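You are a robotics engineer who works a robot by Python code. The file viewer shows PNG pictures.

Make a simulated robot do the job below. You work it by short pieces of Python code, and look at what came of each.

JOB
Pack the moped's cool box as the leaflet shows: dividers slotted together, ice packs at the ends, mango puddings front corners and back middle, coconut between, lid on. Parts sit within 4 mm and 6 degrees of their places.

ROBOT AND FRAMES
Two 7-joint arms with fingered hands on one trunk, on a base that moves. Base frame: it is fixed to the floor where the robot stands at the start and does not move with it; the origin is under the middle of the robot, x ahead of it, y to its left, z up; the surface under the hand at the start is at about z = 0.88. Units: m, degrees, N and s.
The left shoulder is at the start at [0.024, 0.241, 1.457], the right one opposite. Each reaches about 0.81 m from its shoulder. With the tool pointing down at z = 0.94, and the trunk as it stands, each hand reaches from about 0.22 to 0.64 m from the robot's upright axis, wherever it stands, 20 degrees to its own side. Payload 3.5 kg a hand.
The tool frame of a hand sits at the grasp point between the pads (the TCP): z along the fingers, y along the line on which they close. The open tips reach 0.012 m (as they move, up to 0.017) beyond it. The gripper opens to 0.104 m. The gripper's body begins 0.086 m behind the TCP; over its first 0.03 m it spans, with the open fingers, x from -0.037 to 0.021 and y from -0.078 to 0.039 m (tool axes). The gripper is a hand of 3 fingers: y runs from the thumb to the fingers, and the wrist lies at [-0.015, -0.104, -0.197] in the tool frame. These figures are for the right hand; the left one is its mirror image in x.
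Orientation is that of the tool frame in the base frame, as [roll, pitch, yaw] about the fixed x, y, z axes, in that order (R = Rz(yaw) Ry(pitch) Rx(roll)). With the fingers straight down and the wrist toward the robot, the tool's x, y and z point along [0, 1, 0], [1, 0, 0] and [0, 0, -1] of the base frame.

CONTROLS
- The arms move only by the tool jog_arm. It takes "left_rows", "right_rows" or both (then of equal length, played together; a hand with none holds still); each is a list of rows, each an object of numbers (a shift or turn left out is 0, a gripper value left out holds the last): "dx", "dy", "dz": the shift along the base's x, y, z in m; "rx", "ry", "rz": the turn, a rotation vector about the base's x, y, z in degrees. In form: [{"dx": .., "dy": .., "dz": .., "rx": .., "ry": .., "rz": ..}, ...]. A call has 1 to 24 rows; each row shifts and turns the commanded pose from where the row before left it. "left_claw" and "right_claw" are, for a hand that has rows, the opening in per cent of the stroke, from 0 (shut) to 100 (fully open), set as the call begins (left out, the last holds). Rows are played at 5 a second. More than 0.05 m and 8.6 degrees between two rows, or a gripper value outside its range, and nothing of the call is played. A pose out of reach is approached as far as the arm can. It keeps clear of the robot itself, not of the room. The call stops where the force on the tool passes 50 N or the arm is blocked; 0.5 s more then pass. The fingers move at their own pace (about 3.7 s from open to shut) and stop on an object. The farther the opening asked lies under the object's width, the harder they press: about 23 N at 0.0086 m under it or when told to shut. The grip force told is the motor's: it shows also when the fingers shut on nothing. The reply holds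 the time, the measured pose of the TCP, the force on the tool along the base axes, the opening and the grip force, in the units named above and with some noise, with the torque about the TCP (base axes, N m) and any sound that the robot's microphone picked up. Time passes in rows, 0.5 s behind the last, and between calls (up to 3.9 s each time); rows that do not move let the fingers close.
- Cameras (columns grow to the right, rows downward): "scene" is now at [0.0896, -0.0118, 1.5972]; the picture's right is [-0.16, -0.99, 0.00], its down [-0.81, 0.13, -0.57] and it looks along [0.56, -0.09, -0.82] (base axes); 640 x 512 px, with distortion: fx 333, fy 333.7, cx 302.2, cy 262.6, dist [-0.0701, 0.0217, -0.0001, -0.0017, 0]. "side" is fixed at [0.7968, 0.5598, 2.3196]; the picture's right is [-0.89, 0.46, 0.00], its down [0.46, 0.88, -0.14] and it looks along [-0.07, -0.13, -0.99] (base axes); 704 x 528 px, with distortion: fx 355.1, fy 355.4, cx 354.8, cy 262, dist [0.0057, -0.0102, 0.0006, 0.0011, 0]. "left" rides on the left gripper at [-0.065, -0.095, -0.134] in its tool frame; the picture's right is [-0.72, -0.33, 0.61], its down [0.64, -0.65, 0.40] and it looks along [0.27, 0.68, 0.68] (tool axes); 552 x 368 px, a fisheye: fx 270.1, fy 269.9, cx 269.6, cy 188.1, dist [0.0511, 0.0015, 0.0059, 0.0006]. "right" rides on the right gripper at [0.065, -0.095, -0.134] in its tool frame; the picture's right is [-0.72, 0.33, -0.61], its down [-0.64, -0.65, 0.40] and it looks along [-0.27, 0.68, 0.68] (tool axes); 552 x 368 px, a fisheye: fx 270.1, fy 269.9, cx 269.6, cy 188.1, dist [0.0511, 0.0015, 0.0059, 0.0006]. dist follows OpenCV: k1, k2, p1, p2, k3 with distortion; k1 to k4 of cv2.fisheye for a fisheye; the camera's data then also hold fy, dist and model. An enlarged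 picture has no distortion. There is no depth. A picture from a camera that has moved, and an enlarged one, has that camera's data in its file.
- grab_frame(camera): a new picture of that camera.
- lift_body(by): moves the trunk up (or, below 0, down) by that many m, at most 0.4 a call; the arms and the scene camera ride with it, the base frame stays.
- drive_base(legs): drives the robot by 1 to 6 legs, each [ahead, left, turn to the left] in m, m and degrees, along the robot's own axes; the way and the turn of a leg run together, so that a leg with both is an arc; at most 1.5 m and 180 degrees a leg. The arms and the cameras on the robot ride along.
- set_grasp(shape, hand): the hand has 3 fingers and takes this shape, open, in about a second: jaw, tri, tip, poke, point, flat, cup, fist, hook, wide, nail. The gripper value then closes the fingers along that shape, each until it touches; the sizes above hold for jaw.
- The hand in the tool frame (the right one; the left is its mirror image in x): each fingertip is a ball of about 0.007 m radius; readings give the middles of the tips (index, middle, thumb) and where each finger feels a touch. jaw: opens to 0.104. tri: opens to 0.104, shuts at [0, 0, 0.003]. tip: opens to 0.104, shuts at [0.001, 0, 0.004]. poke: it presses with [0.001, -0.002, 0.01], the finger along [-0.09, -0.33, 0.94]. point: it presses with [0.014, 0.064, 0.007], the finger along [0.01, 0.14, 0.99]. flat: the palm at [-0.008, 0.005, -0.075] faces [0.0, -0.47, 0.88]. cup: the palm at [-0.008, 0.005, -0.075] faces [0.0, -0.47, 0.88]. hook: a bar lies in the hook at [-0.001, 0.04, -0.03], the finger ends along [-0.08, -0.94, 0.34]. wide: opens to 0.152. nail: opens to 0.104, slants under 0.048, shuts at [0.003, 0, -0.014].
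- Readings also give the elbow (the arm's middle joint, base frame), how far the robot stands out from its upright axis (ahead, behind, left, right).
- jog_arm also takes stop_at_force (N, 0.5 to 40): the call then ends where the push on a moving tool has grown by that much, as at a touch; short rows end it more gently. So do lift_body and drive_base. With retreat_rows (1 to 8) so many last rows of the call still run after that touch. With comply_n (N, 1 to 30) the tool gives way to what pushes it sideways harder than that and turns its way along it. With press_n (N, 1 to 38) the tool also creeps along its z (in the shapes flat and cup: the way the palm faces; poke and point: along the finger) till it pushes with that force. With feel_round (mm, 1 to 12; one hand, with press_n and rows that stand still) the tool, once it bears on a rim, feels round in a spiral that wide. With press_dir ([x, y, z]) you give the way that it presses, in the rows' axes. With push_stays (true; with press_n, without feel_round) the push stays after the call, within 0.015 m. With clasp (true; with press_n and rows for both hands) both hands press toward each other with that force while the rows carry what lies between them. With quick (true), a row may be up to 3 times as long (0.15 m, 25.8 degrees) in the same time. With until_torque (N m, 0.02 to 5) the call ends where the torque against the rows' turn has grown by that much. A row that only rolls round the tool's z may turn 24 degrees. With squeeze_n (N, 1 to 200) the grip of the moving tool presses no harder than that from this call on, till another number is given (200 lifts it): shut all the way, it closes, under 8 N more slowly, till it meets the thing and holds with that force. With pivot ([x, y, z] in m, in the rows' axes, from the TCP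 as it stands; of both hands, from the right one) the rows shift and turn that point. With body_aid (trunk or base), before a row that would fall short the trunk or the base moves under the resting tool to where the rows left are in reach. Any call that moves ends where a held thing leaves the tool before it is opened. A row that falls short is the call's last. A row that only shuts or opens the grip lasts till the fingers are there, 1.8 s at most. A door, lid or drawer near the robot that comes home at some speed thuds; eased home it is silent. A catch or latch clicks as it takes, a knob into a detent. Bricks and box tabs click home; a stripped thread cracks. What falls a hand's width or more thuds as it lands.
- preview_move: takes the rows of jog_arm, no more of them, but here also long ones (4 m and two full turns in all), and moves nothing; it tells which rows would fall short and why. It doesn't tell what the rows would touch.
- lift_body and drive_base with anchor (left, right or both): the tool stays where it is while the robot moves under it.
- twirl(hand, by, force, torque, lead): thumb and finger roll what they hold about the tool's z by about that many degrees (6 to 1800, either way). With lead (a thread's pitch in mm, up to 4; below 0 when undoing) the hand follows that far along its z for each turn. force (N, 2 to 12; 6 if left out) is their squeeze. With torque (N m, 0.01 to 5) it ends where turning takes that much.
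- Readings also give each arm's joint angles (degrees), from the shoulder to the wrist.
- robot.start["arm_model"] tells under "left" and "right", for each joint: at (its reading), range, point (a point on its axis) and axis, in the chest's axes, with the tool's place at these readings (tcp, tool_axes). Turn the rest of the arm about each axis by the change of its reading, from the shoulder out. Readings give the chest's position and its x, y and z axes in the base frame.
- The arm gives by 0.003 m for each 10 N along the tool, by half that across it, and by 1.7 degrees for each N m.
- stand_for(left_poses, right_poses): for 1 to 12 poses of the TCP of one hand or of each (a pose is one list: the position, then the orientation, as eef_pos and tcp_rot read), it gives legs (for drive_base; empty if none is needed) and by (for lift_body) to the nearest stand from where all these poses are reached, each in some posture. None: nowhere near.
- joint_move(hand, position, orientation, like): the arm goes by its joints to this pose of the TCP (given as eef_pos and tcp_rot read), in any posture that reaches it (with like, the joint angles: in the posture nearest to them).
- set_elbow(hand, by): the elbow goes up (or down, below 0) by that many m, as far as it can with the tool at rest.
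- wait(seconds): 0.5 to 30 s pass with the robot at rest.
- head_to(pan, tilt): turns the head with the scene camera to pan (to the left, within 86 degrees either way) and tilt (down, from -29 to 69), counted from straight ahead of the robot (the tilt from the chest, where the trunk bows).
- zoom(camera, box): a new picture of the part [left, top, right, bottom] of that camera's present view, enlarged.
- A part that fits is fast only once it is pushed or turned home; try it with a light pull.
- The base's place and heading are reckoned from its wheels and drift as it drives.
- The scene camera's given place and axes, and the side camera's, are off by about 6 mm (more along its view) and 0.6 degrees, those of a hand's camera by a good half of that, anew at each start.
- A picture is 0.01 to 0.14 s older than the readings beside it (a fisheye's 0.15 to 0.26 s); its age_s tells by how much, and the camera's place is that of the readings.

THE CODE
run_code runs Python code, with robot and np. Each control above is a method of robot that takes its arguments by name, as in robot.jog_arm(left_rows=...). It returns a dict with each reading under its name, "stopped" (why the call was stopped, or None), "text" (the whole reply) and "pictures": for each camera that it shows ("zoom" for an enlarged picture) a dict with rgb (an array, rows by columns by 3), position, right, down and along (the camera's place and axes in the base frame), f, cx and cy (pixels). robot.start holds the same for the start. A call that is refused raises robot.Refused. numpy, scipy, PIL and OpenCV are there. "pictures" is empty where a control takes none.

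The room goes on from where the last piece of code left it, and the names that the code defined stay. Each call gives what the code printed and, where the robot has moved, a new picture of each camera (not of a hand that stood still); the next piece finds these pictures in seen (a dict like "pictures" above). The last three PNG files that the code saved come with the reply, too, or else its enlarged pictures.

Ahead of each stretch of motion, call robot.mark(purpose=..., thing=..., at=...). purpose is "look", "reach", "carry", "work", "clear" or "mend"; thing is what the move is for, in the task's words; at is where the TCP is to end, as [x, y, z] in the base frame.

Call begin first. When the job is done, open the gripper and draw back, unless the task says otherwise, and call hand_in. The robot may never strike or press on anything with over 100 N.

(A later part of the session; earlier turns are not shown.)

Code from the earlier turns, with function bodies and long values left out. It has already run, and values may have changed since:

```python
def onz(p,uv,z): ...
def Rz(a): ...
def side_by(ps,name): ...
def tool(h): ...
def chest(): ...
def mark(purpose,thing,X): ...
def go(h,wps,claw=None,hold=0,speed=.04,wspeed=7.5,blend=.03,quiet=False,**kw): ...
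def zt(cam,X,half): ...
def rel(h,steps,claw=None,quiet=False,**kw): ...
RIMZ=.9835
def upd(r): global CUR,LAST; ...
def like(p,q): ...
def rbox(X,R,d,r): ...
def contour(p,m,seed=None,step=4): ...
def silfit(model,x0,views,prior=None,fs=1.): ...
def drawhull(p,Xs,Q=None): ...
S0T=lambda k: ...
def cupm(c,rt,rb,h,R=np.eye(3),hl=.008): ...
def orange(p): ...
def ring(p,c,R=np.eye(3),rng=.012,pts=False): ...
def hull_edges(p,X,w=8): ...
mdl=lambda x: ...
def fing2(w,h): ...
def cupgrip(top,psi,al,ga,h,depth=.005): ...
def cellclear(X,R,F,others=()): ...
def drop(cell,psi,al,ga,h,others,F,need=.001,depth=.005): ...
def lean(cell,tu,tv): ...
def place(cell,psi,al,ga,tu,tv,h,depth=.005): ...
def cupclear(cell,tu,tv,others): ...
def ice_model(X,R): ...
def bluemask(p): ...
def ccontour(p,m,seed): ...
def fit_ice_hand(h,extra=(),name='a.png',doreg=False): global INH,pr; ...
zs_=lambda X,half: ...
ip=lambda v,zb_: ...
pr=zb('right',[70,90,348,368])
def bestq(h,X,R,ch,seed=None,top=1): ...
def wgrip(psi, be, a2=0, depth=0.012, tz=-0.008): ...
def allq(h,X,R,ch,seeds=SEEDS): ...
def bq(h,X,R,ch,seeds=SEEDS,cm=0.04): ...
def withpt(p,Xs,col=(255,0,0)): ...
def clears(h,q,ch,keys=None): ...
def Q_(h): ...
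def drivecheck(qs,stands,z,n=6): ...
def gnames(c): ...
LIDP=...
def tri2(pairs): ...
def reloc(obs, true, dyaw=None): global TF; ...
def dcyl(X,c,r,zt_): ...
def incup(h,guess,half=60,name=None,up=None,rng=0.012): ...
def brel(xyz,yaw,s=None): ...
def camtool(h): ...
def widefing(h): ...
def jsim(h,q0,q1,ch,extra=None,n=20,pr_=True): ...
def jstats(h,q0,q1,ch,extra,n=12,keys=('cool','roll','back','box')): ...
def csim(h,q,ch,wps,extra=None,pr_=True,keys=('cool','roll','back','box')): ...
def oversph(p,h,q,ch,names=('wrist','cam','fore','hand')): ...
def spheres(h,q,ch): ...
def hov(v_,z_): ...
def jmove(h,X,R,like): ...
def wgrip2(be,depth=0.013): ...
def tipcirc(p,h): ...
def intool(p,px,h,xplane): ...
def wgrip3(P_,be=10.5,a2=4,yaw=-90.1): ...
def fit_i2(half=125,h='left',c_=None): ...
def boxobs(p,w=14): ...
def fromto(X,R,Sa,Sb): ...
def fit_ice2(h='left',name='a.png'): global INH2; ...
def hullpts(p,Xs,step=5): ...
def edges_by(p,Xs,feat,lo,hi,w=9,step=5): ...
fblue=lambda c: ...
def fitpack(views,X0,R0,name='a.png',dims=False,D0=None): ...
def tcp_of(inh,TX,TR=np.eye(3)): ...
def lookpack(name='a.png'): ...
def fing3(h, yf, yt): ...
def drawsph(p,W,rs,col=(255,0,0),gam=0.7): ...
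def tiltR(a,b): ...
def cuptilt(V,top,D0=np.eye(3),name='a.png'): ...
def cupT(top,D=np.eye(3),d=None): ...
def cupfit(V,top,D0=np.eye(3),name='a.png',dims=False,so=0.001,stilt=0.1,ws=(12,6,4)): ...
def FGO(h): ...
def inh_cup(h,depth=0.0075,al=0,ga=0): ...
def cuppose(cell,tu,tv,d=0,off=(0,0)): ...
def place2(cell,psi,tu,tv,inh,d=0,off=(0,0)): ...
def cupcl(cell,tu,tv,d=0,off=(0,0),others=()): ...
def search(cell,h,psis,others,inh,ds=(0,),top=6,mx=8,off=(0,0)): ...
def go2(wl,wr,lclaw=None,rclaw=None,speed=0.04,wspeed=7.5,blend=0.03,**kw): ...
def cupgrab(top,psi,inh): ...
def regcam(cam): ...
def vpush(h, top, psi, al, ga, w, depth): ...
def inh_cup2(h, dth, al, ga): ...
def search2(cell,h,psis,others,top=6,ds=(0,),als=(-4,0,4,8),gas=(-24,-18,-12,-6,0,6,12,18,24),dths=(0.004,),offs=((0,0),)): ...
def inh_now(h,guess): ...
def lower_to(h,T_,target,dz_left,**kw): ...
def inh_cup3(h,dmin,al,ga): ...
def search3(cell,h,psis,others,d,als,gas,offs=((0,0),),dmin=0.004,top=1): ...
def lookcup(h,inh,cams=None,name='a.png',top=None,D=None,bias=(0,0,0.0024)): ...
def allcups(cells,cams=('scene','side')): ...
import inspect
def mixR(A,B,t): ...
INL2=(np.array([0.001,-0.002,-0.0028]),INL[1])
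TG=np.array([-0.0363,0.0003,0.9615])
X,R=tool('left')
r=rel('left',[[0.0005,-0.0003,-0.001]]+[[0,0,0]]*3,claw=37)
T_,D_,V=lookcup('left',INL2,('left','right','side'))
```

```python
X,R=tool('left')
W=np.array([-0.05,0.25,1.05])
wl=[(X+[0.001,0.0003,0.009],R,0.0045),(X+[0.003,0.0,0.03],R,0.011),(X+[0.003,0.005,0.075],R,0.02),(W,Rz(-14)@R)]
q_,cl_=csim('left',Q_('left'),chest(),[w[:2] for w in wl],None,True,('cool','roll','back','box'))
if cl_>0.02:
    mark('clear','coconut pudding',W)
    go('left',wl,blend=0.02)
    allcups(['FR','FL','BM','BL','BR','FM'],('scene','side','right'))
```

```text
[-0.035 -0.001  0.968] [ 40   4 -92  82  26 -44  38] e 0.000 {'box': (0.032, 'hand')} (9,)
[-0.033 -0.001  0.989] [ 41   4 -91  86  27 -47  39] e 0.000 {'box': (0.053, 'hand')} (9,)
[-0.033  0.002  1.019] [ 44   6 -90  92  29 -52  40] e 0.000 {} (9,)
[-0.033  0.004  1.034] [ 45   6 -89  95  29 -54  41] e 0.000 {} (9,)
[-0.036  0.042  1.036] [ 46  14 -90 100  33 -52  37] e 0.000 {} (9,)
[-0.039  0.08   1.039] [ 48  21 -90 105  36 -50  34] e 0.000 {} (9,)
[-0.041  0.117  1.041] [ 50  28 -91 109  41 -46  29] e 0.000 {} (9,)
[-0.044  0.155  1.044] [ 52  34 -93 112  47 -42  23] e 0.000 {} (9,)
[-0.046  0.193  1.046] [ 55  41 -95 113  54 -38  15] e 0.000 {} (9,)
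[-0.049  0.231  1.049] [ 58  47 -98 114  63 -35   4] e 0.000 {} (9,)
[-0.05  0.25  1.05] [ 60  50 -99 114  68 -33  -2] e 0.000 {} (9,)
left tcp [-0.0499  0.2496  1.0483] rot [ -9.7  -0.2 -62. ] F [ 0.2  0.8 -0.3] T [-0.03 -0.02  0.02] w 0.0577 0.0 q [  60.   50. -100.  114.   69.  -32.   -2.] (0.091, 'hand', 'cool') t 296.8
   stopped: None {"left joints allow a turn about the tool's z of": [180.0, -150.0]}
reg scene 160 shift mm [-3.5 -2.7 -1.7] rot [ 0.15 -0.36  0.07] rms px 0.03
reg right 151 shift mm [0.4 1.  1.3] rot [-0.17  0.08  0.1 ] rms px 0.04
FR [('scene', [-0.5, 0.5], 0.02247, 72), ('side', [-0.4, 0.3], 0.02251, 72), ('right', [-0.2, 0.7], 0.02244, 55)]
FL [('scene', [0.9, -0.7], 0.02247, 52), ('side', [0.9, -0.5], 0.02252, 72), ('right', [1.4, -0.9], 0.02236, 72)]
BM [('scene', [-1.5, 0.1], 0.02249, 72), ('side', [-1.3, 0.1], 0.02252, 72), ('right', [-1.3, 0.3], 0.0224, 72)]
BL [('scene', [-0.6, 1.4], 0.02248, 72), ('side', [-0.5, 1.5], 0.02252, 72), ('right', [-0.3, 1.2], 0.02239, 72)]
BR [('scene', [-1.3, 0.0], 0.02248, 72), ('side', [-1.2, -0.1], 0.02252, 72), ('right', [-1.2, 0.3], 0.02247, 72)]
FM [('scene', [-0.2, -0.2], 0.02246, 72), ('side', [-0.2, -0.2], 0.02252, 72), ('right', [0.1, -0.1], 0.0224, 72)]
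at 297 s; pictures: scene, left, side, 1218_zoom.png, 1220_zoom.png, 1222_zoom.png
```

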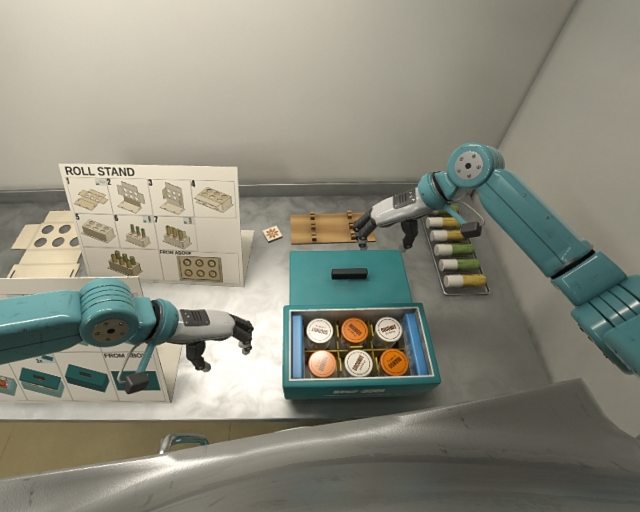

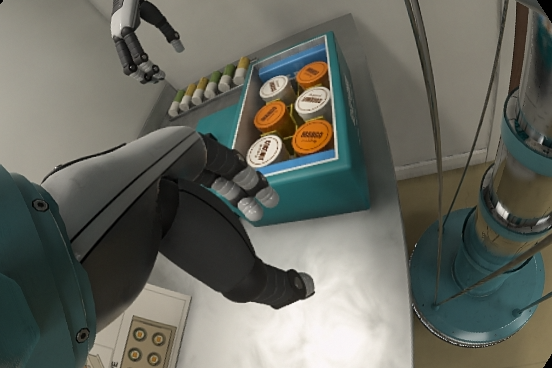

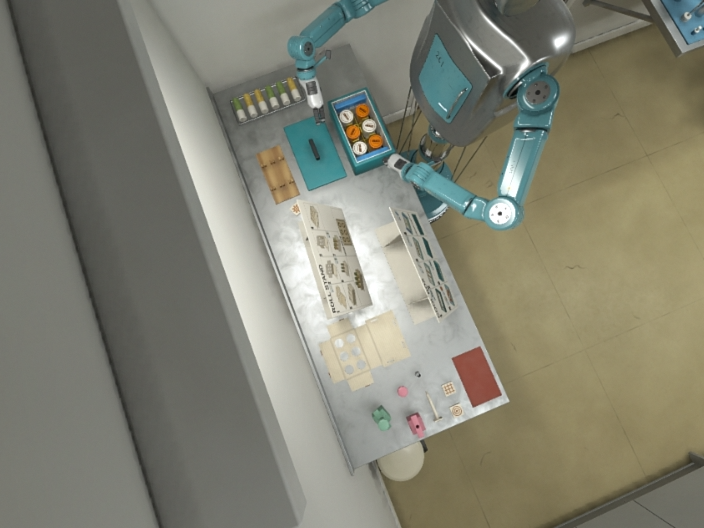

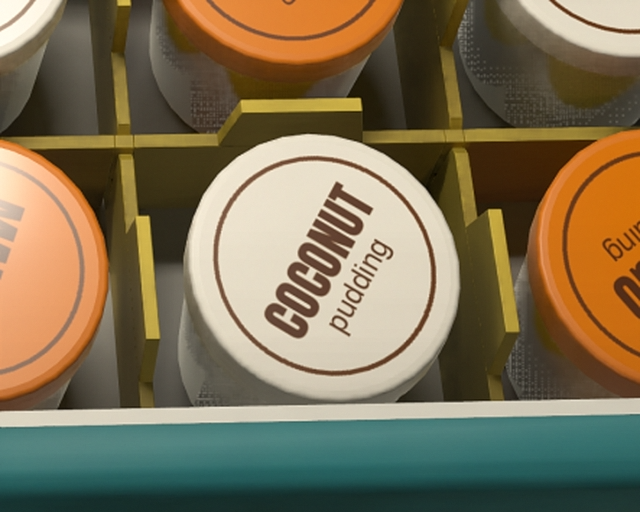

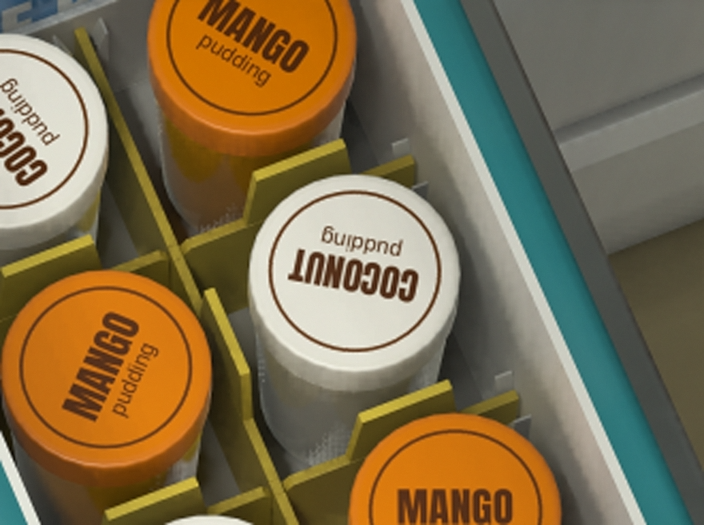

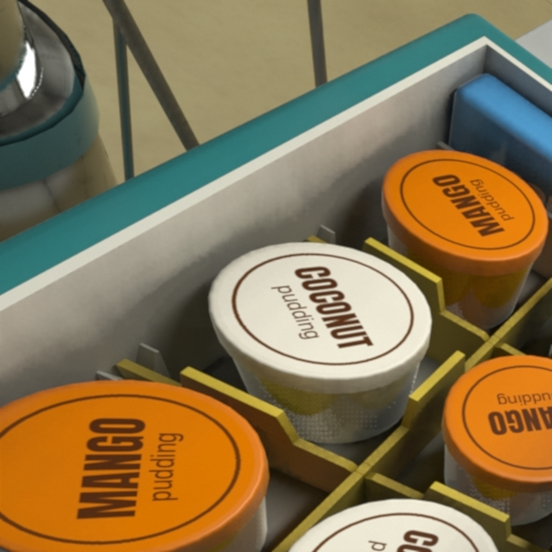

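```python
ps=zt('scene',[0,0,.97],85); pd_=zt('side',[0,0,.97],60)
side_by([ps,pd_],'a.png')
qs=regcam('scene'); qd=regcam('side')
LIDP['scene5']=like(zt('scene',[0.2,0,0.91],70),qs)
LIDP['side5']=like(zt('side',[0.21,0,0.90],58),qd)
LIDP['scene5h']=like(zt('scene',[0.21,0,0.92],25),qs)
LIDP['side5h']=like(zt('side',[0.21,0,0.92],22),qd)
side_by([LIDP[k] for k in ['scene5','side5','left3']],'b.png')
side_by([LIDP[k] for k in ['scene5h','side5h','left3h']],'c.png')
print(LIDP.keys())
```

```text
reg scene 160 shift mm [-3.5 -2.5 -1.8] rot [ 0.14 -0.36  0.06] rms px 0.02
reg side 160 shift mm [ -2.2 -11.7 -16.5] rot [ 0.09  0.08 -0.06] rms px 0.13
dict_keys(['right', 'scene', 'side', 'left', 'scene2', 'side2', 'left2', 'scene3', 'scene3h', 'left3', 'left3h', 'right3', 'right3h', 'right4', 'right4h', 'scene5', 'side5', 'scene5h', 'side5h'])
at 297 s; pictures: a.png, b.png, c.png
```

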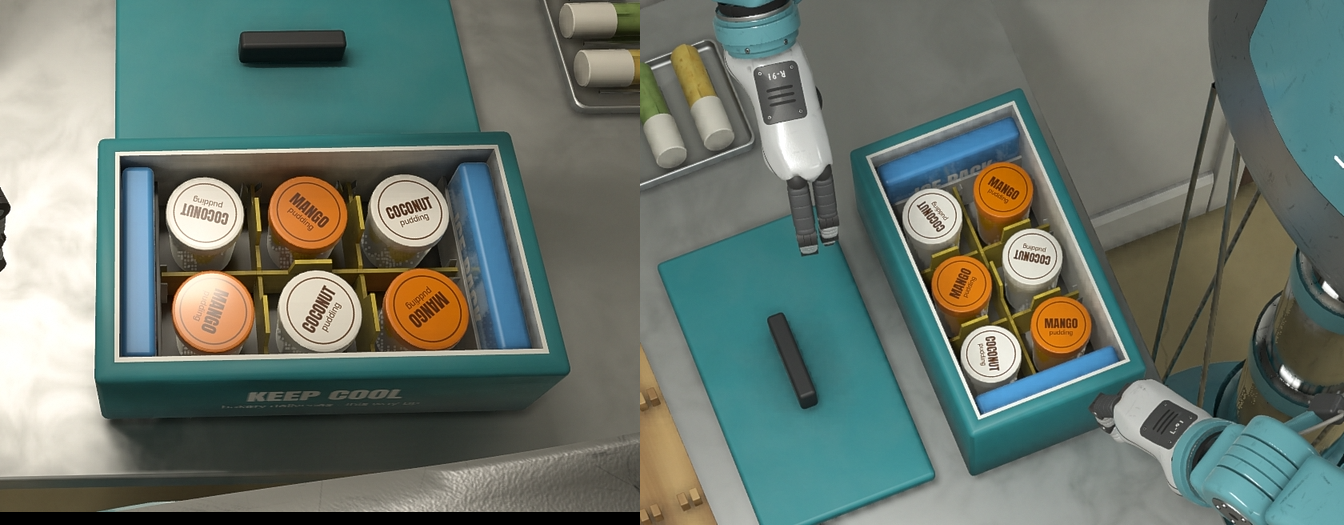

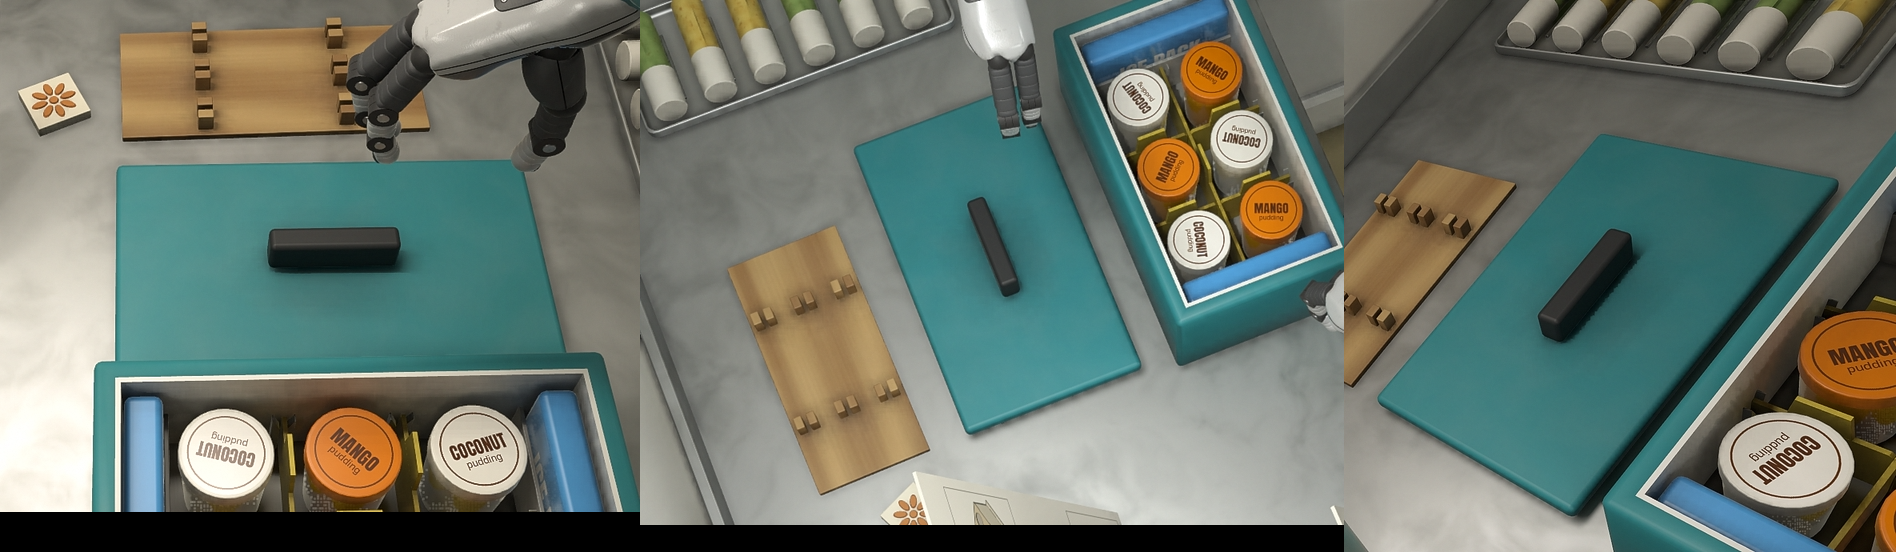

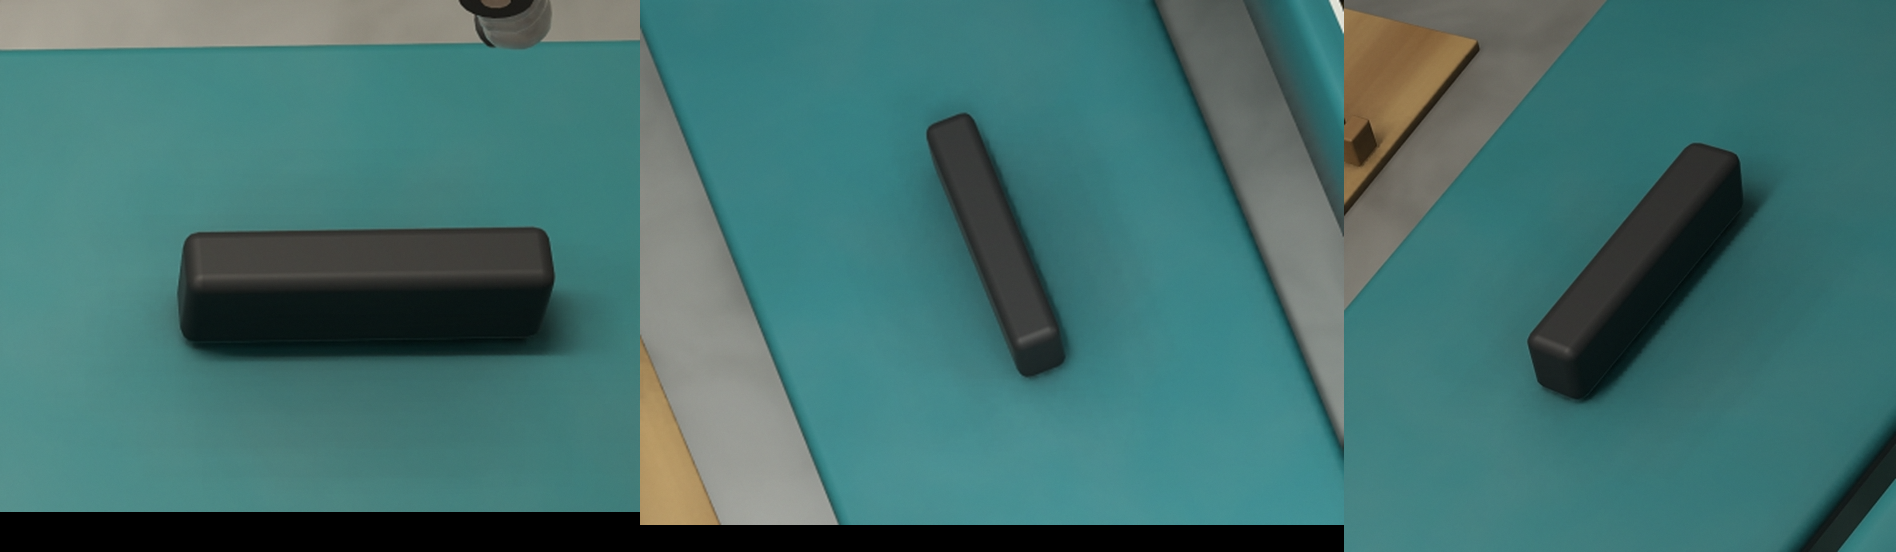

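```python
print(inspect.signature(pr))
B_=rbox(np.zeros(3),np.eye(3),np.array([0.016,0.076,0.02]),0.002); print(B_.shape,B_.max(0))
print(tri2([(LIDP['scene5h'],(368,253)),(LIDP['side5h'],(993-640,228)),(LIDP['left3h'],(1638-1344,243))]))
print(pr(LIDP['scene5h'],np.array([[0.21,0,0.92],[0.2,0,0.92]])))
```

```text
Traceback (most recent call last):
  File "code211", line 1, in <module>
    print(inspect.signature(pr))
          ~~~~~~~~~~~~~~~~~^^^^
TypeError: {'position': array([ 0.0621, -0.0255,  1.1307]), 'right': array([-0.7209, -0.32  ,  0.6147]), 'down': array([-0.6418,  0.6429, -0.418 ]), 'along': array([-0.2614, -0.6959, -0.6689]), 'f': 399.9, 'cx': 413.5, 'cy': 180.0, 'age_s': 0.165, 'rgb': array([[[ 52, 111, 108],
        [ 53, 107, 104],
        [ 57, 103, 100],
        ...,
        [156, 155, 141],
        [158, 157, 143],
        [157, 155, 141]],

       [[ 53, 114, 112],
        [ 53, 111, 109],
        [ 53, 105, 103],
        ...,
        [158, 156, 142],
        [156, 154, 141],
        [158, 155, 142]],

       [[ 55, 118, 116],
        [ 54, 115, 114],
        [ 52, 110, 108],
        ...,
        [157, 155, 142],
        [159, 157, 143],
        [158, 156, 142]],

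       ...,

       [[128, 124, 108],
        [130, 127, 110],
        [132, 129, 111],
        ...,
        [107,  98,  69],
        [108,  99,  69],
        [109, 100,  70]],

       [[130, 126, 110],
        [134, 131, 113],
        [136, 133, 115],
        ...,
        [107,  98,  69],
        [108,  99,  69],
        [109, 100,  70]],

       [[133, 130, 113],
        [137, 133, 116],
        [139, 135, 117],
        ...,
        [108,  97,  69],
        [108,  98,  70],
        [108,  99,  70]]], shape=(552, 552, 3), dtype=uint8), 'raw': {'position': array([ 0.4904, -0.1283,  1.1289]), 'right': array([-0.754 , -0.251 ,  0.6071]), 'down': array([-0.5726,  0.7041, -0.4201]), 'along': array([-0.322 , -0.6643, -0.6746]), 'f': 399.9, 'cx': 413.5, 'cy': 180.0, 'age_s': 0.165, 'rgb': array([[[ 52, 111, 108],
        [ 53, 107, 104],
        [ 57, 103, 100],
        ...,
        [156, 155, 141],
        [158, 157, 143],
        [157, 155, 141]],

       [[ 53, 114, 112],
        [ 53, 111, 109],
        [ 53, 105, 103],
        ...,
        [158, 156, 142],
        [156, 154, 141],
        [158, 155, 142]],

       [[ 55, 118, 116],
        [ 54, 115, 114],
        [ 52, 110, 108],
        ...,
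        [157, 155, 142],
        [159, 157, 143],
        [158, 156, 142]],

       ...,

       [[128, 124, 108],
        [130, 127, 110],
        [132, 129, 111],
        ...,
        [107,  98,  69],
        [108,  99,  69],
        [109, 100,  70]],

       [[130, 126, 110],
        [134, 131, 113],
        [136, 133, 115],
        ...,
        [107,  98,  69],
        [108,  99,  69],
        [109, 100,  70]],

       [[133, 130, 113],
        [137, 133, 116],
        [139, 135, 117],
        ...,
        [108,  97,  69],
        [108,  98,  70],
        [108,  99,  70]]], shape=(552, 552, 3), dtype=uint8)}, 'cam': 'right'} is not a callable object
at 297 s; pictures: none, as the robot has not moved
```

```python
import cv2
from scipy.optimize import least_squares
from scipy.spatial import ConvexHull
from scipy import ndimage as ndi
def PJ(p,X):
    d=np.atleast_2d(X)-p['position']; z=d@p['along']
    return np.c_[p['cx']+p['f']*(d@p['right'])/z, p['cy']+p['f']*(d@p['down'])/z]
print(tri2([(LIDP['scene5h'],(368,253)),(LIDP['side5h'],(993-640,228)),(LIDP['left3h'],(1638-1344,243))]))
print(PJ(LIDP['scene5h'],onz(LIDP['scene5h'],(100,400),0.92)))
SPH=[]
for a in np.linspace(0,90,5):
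    for b in np.linspace(0,90,5):
        SPH.append([np.cos(np.radians(a))*np.cos(np.radians(b)),np.sin(np.radians(a))*np.cos(np.radians(b)),np.sin(np.radians(b))])
SPH=np.unique(np.round(SPH,6),axis=0)
def RB(c,R,h,r):
    P=[np.array(s)*((np.array(h)-r)+r*SPH) for s in [(i,j,k) for i in(-1,1) for j in(-1,1) for k in(-1,1)]]
    return c+np.vstack(P)@R.T
def sdist(p,P,Q):
    H=ConvexHull(PJ(p,P)); return (Q@H.equations[:,:2].T+H.equations[:,2]).max(1)
def tealness(rgb):
    f=rgb.astype(float); return (f[...,1]+f[...,2])/2-f[...,0]
def sil_edges(p,P,w,sign,step=6,ming=2.0,mode='lum'):
    q=PJ(p,P); H=ConvexHull(q); V=q[H.vertices]; cen=V.mean(0)
    f=p['rgb'].astype(float); g=[ndi.gaussian_filter(f[...,i],0.8) for i in range(3)]
    out=[]; acc=0
    for a,b in zip(V,np.roll(V,-1,0)):
        L=np.linalg.norm(b-a)
        if L<1e-6: continue
        t=(b-a)/L; n=np.array([t[1],-t[0]]); n*=np.sign(n@(a-cen))
        while acc<L:
            x=a+t*acc; acc+=step
            s=np.arange(-w-4,w+4.01,0.25); pts=x+s[:,None]*n
            if pts.min()<1 or pts[:,0].max()>f.shape[1]-2 or pts[:,1].max()>f.shape[0]-2: continue
            v=np.array([ndi.map_coordinates(gi,[pts[:,1],pts[:,0]],order=1) for gi in g]).T
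            tl=(v[:,1]+v[:,2])/2-v[:,0]; rt=tl/(v.mean(1)+10)
            d=np.gradient(tl)*4*sign
            i=16+np.argmax(d[16:-16])
            if d[i]<ming: continue
            if sign<0 and not (rt[i-14]>0.25 and rt[i+14]<0.12 and v[i+14].mean()>45): continue
            if sign>0 and not (tl[i-14]<22 and tl[i+14]>25): continue
            out.append(pts[i])
        acc-=L
    return np.array(out).reshape(-1,2)
def drawfit(p,Ps,Qs):
    im=np.ascontiguousarray(p['rgb'].copy())
    for P in Ps:
        q=PJ(p,P); V=q[ConvexHull(q).vertices]
        cv2.polylines(im,[np.round(V*16).astype(np.int32)],True,(255,0,255),1,cv2.LINE_AA,4)
    for Q in Qs:
        for x in Q: cv2.circle(im,(int(round(x[0])),int(round(x[1]))),1,(255,255,0),-1)
    return {'rgb':im}
hm=lambda x:RB(x[:3],Rz(x[3]),x[4:7],x[7])
x=np.array([0.21,0,0.912,0,0.008,0.038,0.011,0.003])
c0=tri2([(LIDP['scene5h'],(368,253)),(LIDP['side5h'],(993-640,228)),(LIDP['left3h'],(1638-1344,243))])
c0=c0[0] if isinstance(c0,tuple) else c0
x[:3]=c0-[0,0,0.011]
ks=['scene5h','side5h','left3h','right3h','right4h']
for w in (14,8,5):
    Qs=[sil_edges(LIDP[k],hm(x),w,+1) for k in ks]
    s=least_squares(lambda x:np.concatenate([sdist(LIDP[k],hm(x),Q) for k,Q in zip(ks,Qs)]),x,loss='soft_l1',x_scale=[1e-3]*3+[1]+[1e-3]*4)
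    x=s.x; print(x,np.sqrt(np.mean(s.fun**2)),[len(Q) for Q in Qs])
HX=x.copy()
side_by([drawfit(LIDP[k],[hm(x)],[Q]) for k,Q in zip(ks,Qs)][:3],'a.png')
side_by([drawfit(LIDP[k],[hm(x)],[Q]) for k,Q in zip(ks,Qs)][3:],'b.png')
```

```text
[ 0.2018 -0.0086  0.9349]
[[100. 400.]]
[ 0.203  -0.0096  0.9213 -0.4987  0.0088  0.0416  0.0132  0.0013] 3.1703296256846993 [51, 85, 55, 58, 75]
[ 0.2031 -0.0101  0.9185 -0.558   0.0091  0.043   0.0167  0.0032] 3.149391570621577 [76, 102, 71, 88, 100]
[ 0.2033 -0.0103  0.9178 -0.4293  0.0094  0.0436  0.0176  0.0044] 2.648213657049257 [105, 106, 81, 108, 119]
at 297 s; pictures: a.png, b.png
```

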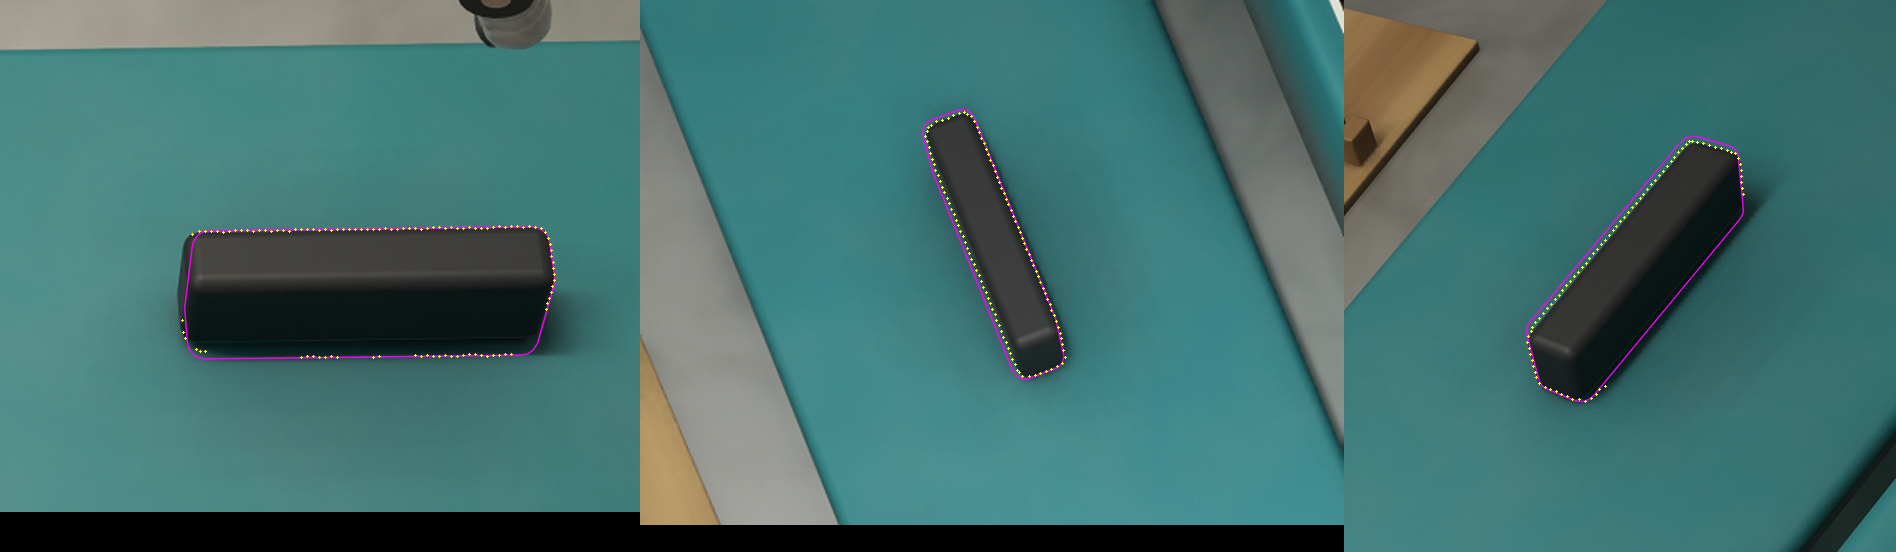

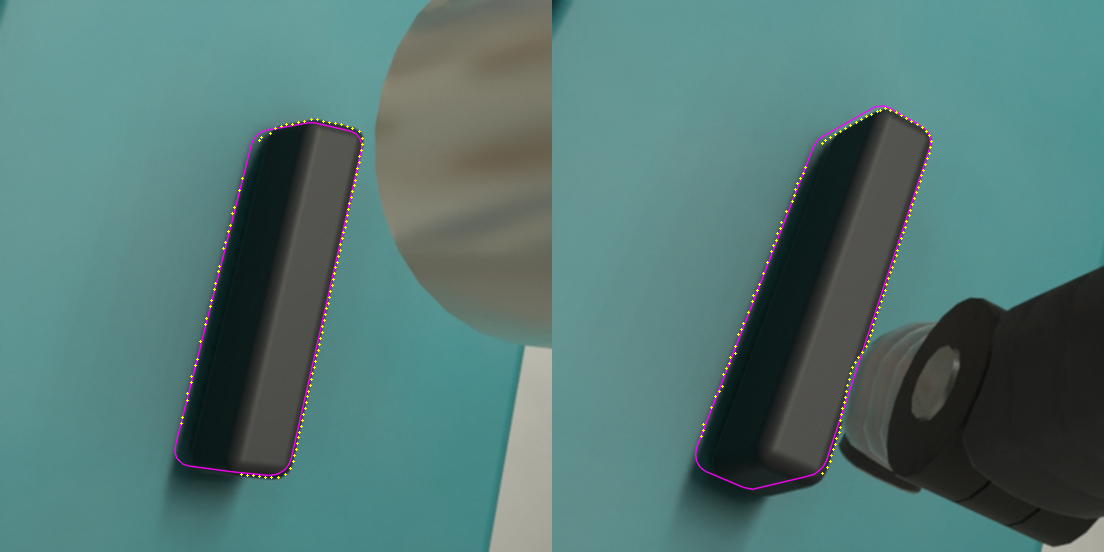

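```python
def notshadow(p,P,Q):
    cen=PJ(p,P).mean(0); out=[]
    H=ConvexHull(PJ(p,P))
    for q in Q:
        i=np.argmax(H.equations[:,:2]@q+H.equations[:,2]); n=H.equations[i,:2]
        a=np.round(q-5*n).astype(int)
        if p['rgb'][a[1],a[0],0]>24: out.append(q)
    return np.array(out).reshape(-1,2)
x=np.array([0.2025,-0.0095,0.922,-0.5,0.008,0.044,0.013,0.003])
for w in (12,8,5):
    Qs=[notshadow(LIDP[k],hm(x),sil_edges(LIDP[k],hm(x),w,+1)) for k in ks]
    Qs[0]=np.vstack([Qs[0],[[250,341],[300,340.5],[400,339.5],[500,338.5]]])
    s=least_squares(lambda x:np.concatenate([sdist(LIDP[k],hm(x),Q) for k,Q in zip(ks,Qs)]),x,loss='soft_l1',x_scale=[1e-3]*3+[1]+[1e-3]*4)
    x=s.x; print(x,np.sqrt(np.mean(s.fun**2)),[len(Q) for Q in Qs])
HX=x.copy()
side_by([drawfit(LIDP[k],[hm(x)],[Q]) for k,Q in zip(ks,Qs)][::2],'a.png')
ks2=['scene5','side5','left3','right3','right4','scene3','side2','left2']
x=np.array([HX[0],HX[1],HX[2]-HX[6]-0.005,HX[3],0.087,0.151,0.005,0.003])
for w in (14,8,4):
    Qs=[sil_edges(LIDP[k],hm(x),w,-1) for k in ks2]
    s=least_squares(lambda x:np.concatenate([sdist(LIDP[k],hm(x),Q) for k,Q in zip(ks2,Qs) if len(Q)]),x,loss='soft_l1',x_scale=[1e-3]*3+[1]+[1e-3]*4)
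    x=s.x; print(x,np.sqrt(np.mean(s.fun**2)),[len(Q) for Q in Qs])
SX=x.copy()
ims=[drawfit(LIDP[k],[hm(x)],[Q]) for k,Q in zip(ks2,Qs)]
side_by(ims[:3],'b.png'); side_by([ims[3],ims[4],ims[7]],'c.png')
```

```text
[ 0.2037 -0.0098  0.9204 -0.1491  0.0098  0.0444  0.0136  0.0045] 3.57785953152706 [86, 102, 61, 75, 80]
[ 0.2038 -0.0098  0.9203 -0.1105  0.0098  0.0445  0.0128  0.0036] 3.6867639954569835 [87, 106, 63, 77, 83]
[ 0.2038 -0.0098  0.9206 -0.1292  0.0098  0.0445  0.0125  0.0035] 2.905141941003394 [87, 107, 62, 78, 79]
[ 0.2059 -0.0096  0.8986 -0.0498  0.0872  0.1515  0.0032  0.0034] 1.7935233955463725 [209, 161, 141, 73, 149, 196, 212, 116]
[ 0.2059 -0.0096  0.8986 -0.0656  0.0872  0.1515  0.0032  0.0034] 1.6314588960324463 [207, 159, 139, 91, 149, 194, 211, 114]
[ 0.206  -0.0097  0.8986 -0.0687  0.0872  0.1515  0.0042  0.0047] 1.4296785733058603 [207, 156, 141, 103, 150, 194, 210, 114]
at 297 s; pictures: a.png, b.png, c.png
```

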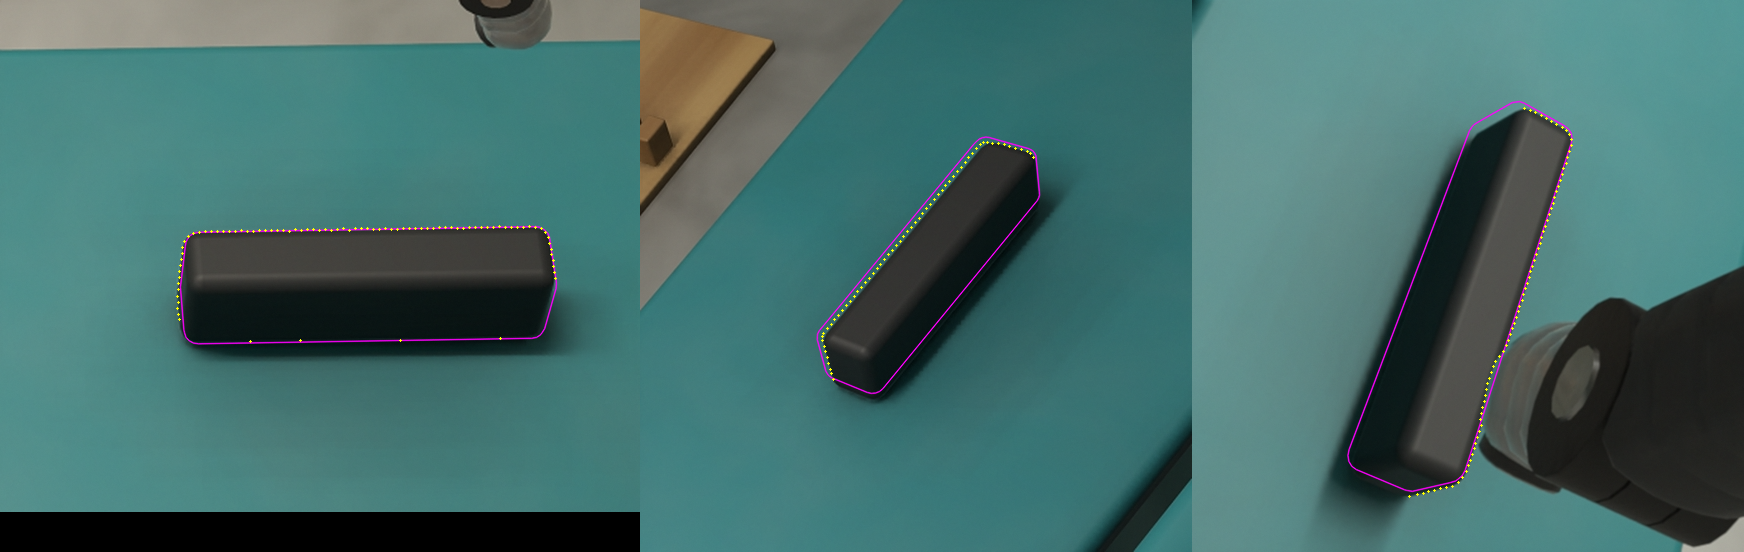

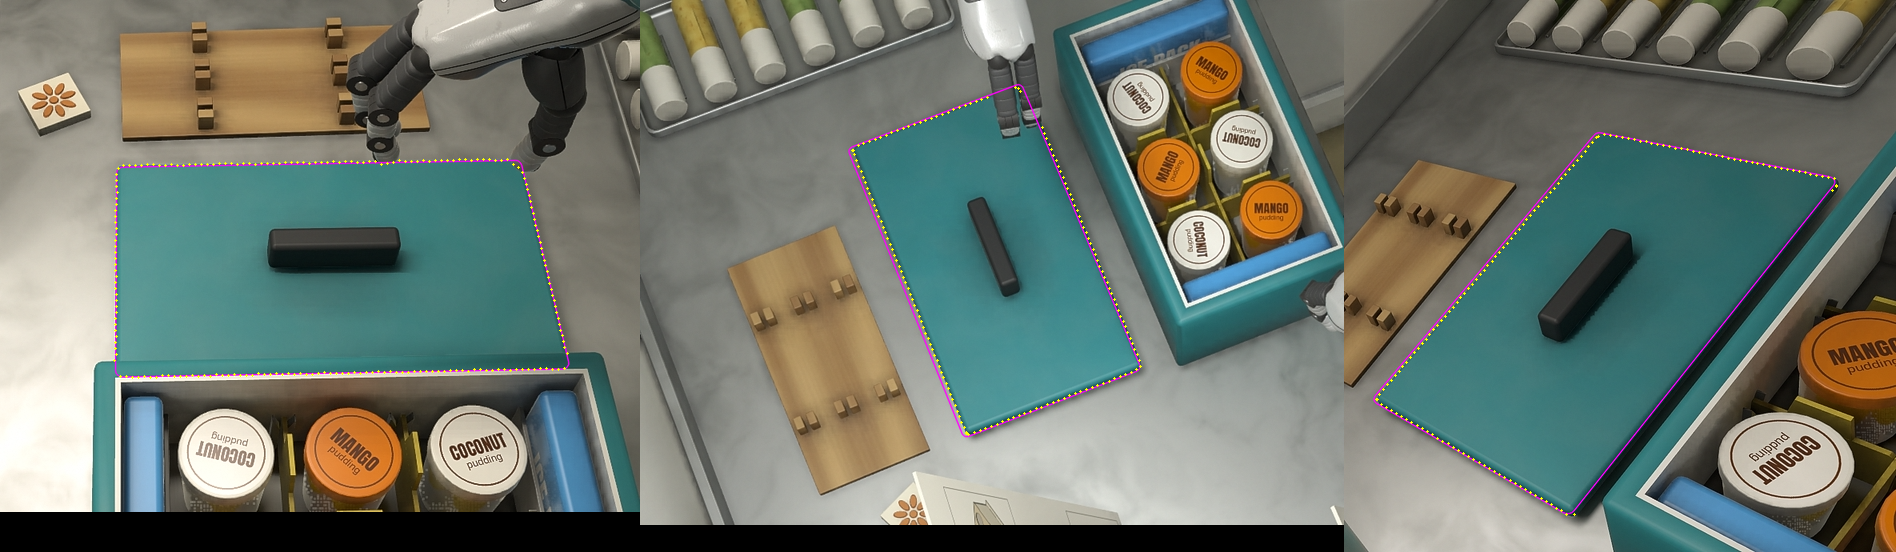

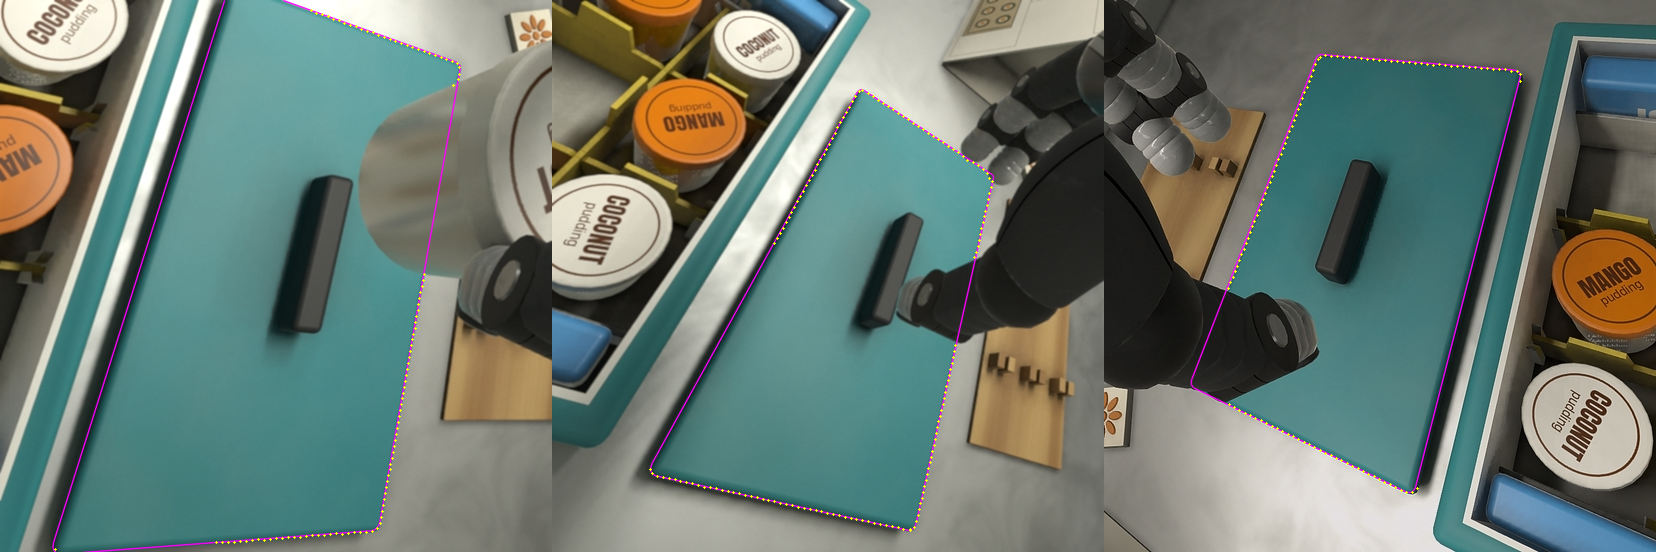

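```python
def lidparts(c,R,g):
    # c: centre of slab top; g: slab hx,hy,hz,r, handle hx,hy,hz,r
    return RB(c-R[:,2]*g[2],R,g[0:3],g[3]), RB(c+R[:,2]*g[6],R,g[4:7],g[7])
x=np.array([0.2035,-0.0096,0.904,-0.1,0.087,0.151,0.005,0.004,0.009,0.045,0.014,0.003])
lm=lambda x:lidparts(x[:3],Rz(x[3]),x[4:])
for w in (10,6,4):
    S_,H_=lm(x)
    Q1=[sil_edges(LIDP[k],S_,w,-1) for k in ks2]
    for i,k in enumerate(ks2):
        if k.startswith('scene'):
            Q1[i]=np.array([q for q in Q1[i] if onz(LIDP[k],q,RIMZ)[0]>0.092])
    Q2=[notshadow(LIDP[k],H_,sil_edges(LIDP[k],H_,w+3,+1)) for k in ks]
    Q2[0]=np.vstack([Q2[0],[[250,341],[300,340.5],[400,339.5],[500,338.5]]])
    Q2[4]=np.array([q for q in Q2[4] if not(330<q[1]<460 and q[0]>270)])
    def res(x):
        S_,H_=lm(x)
        return np.concatenate([sdist(LIDP[k],S_,Q) for k,Q in zip(ks2,Q1)]+[0.5*sdist(LIDP[k],H_,Q) for k,Q in zip(ks,Q2)])
    s=least_squares(res,x,loss='soft_l1',f_scale=0.5,x_scale=[1e-3]*3+[1]+[1e-3]*8)
    x=s.x; print(x,np.sqrt(np.mean(s.fun**2)))
LX=x.copy(); S_,H_=lm(x)
print([(k,round(float(np.sqrt(np.mean(sdist(LIDP[k],S_,Q)**2))),2)) for k,Q in zip(ks2,Q1)])
side_by([drawfit(LIDP[k],[H_],[Q]) for k,Q in zip(ks,Q2)][::2],'a.png')
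ims=[drawfit(LIDP[k],[S_,H_],[]) for k,Q in zip(ks2,Q1)]
side_by([ims[1],ims[2],ims[4]],'b.png')
```

```text
[ 0.2052 -0.0097  0.9032 -0.0982  0.0876  0.1514  0.0046  0.0048  0.0098  0.0449  0.0141  0.0042] 2.060310547943782
[ 0.2055 -0.0097  0.9039 -0.0818  0.0874  0.1514  0.0053  0.0058  0.0093  0.0449  0.014   0.0046] 1.887626883326797
[ 0.2057 -0.0097  0.9038 -0.1025  0.0873  0.1514  0.0053  0.0058  0.0099  0.0452  0.0138  0.0053] 1.6298016549453345
[('scene5', 0.98), ('side5', 2.63), ('left3', 2.13), ('right3', 0.8), ('right4', 0.7), ('scene3', 0.8), ('side2', 1.28), ('left2', 1.39)]
at 297 s; pictures: a.png, b.png
```

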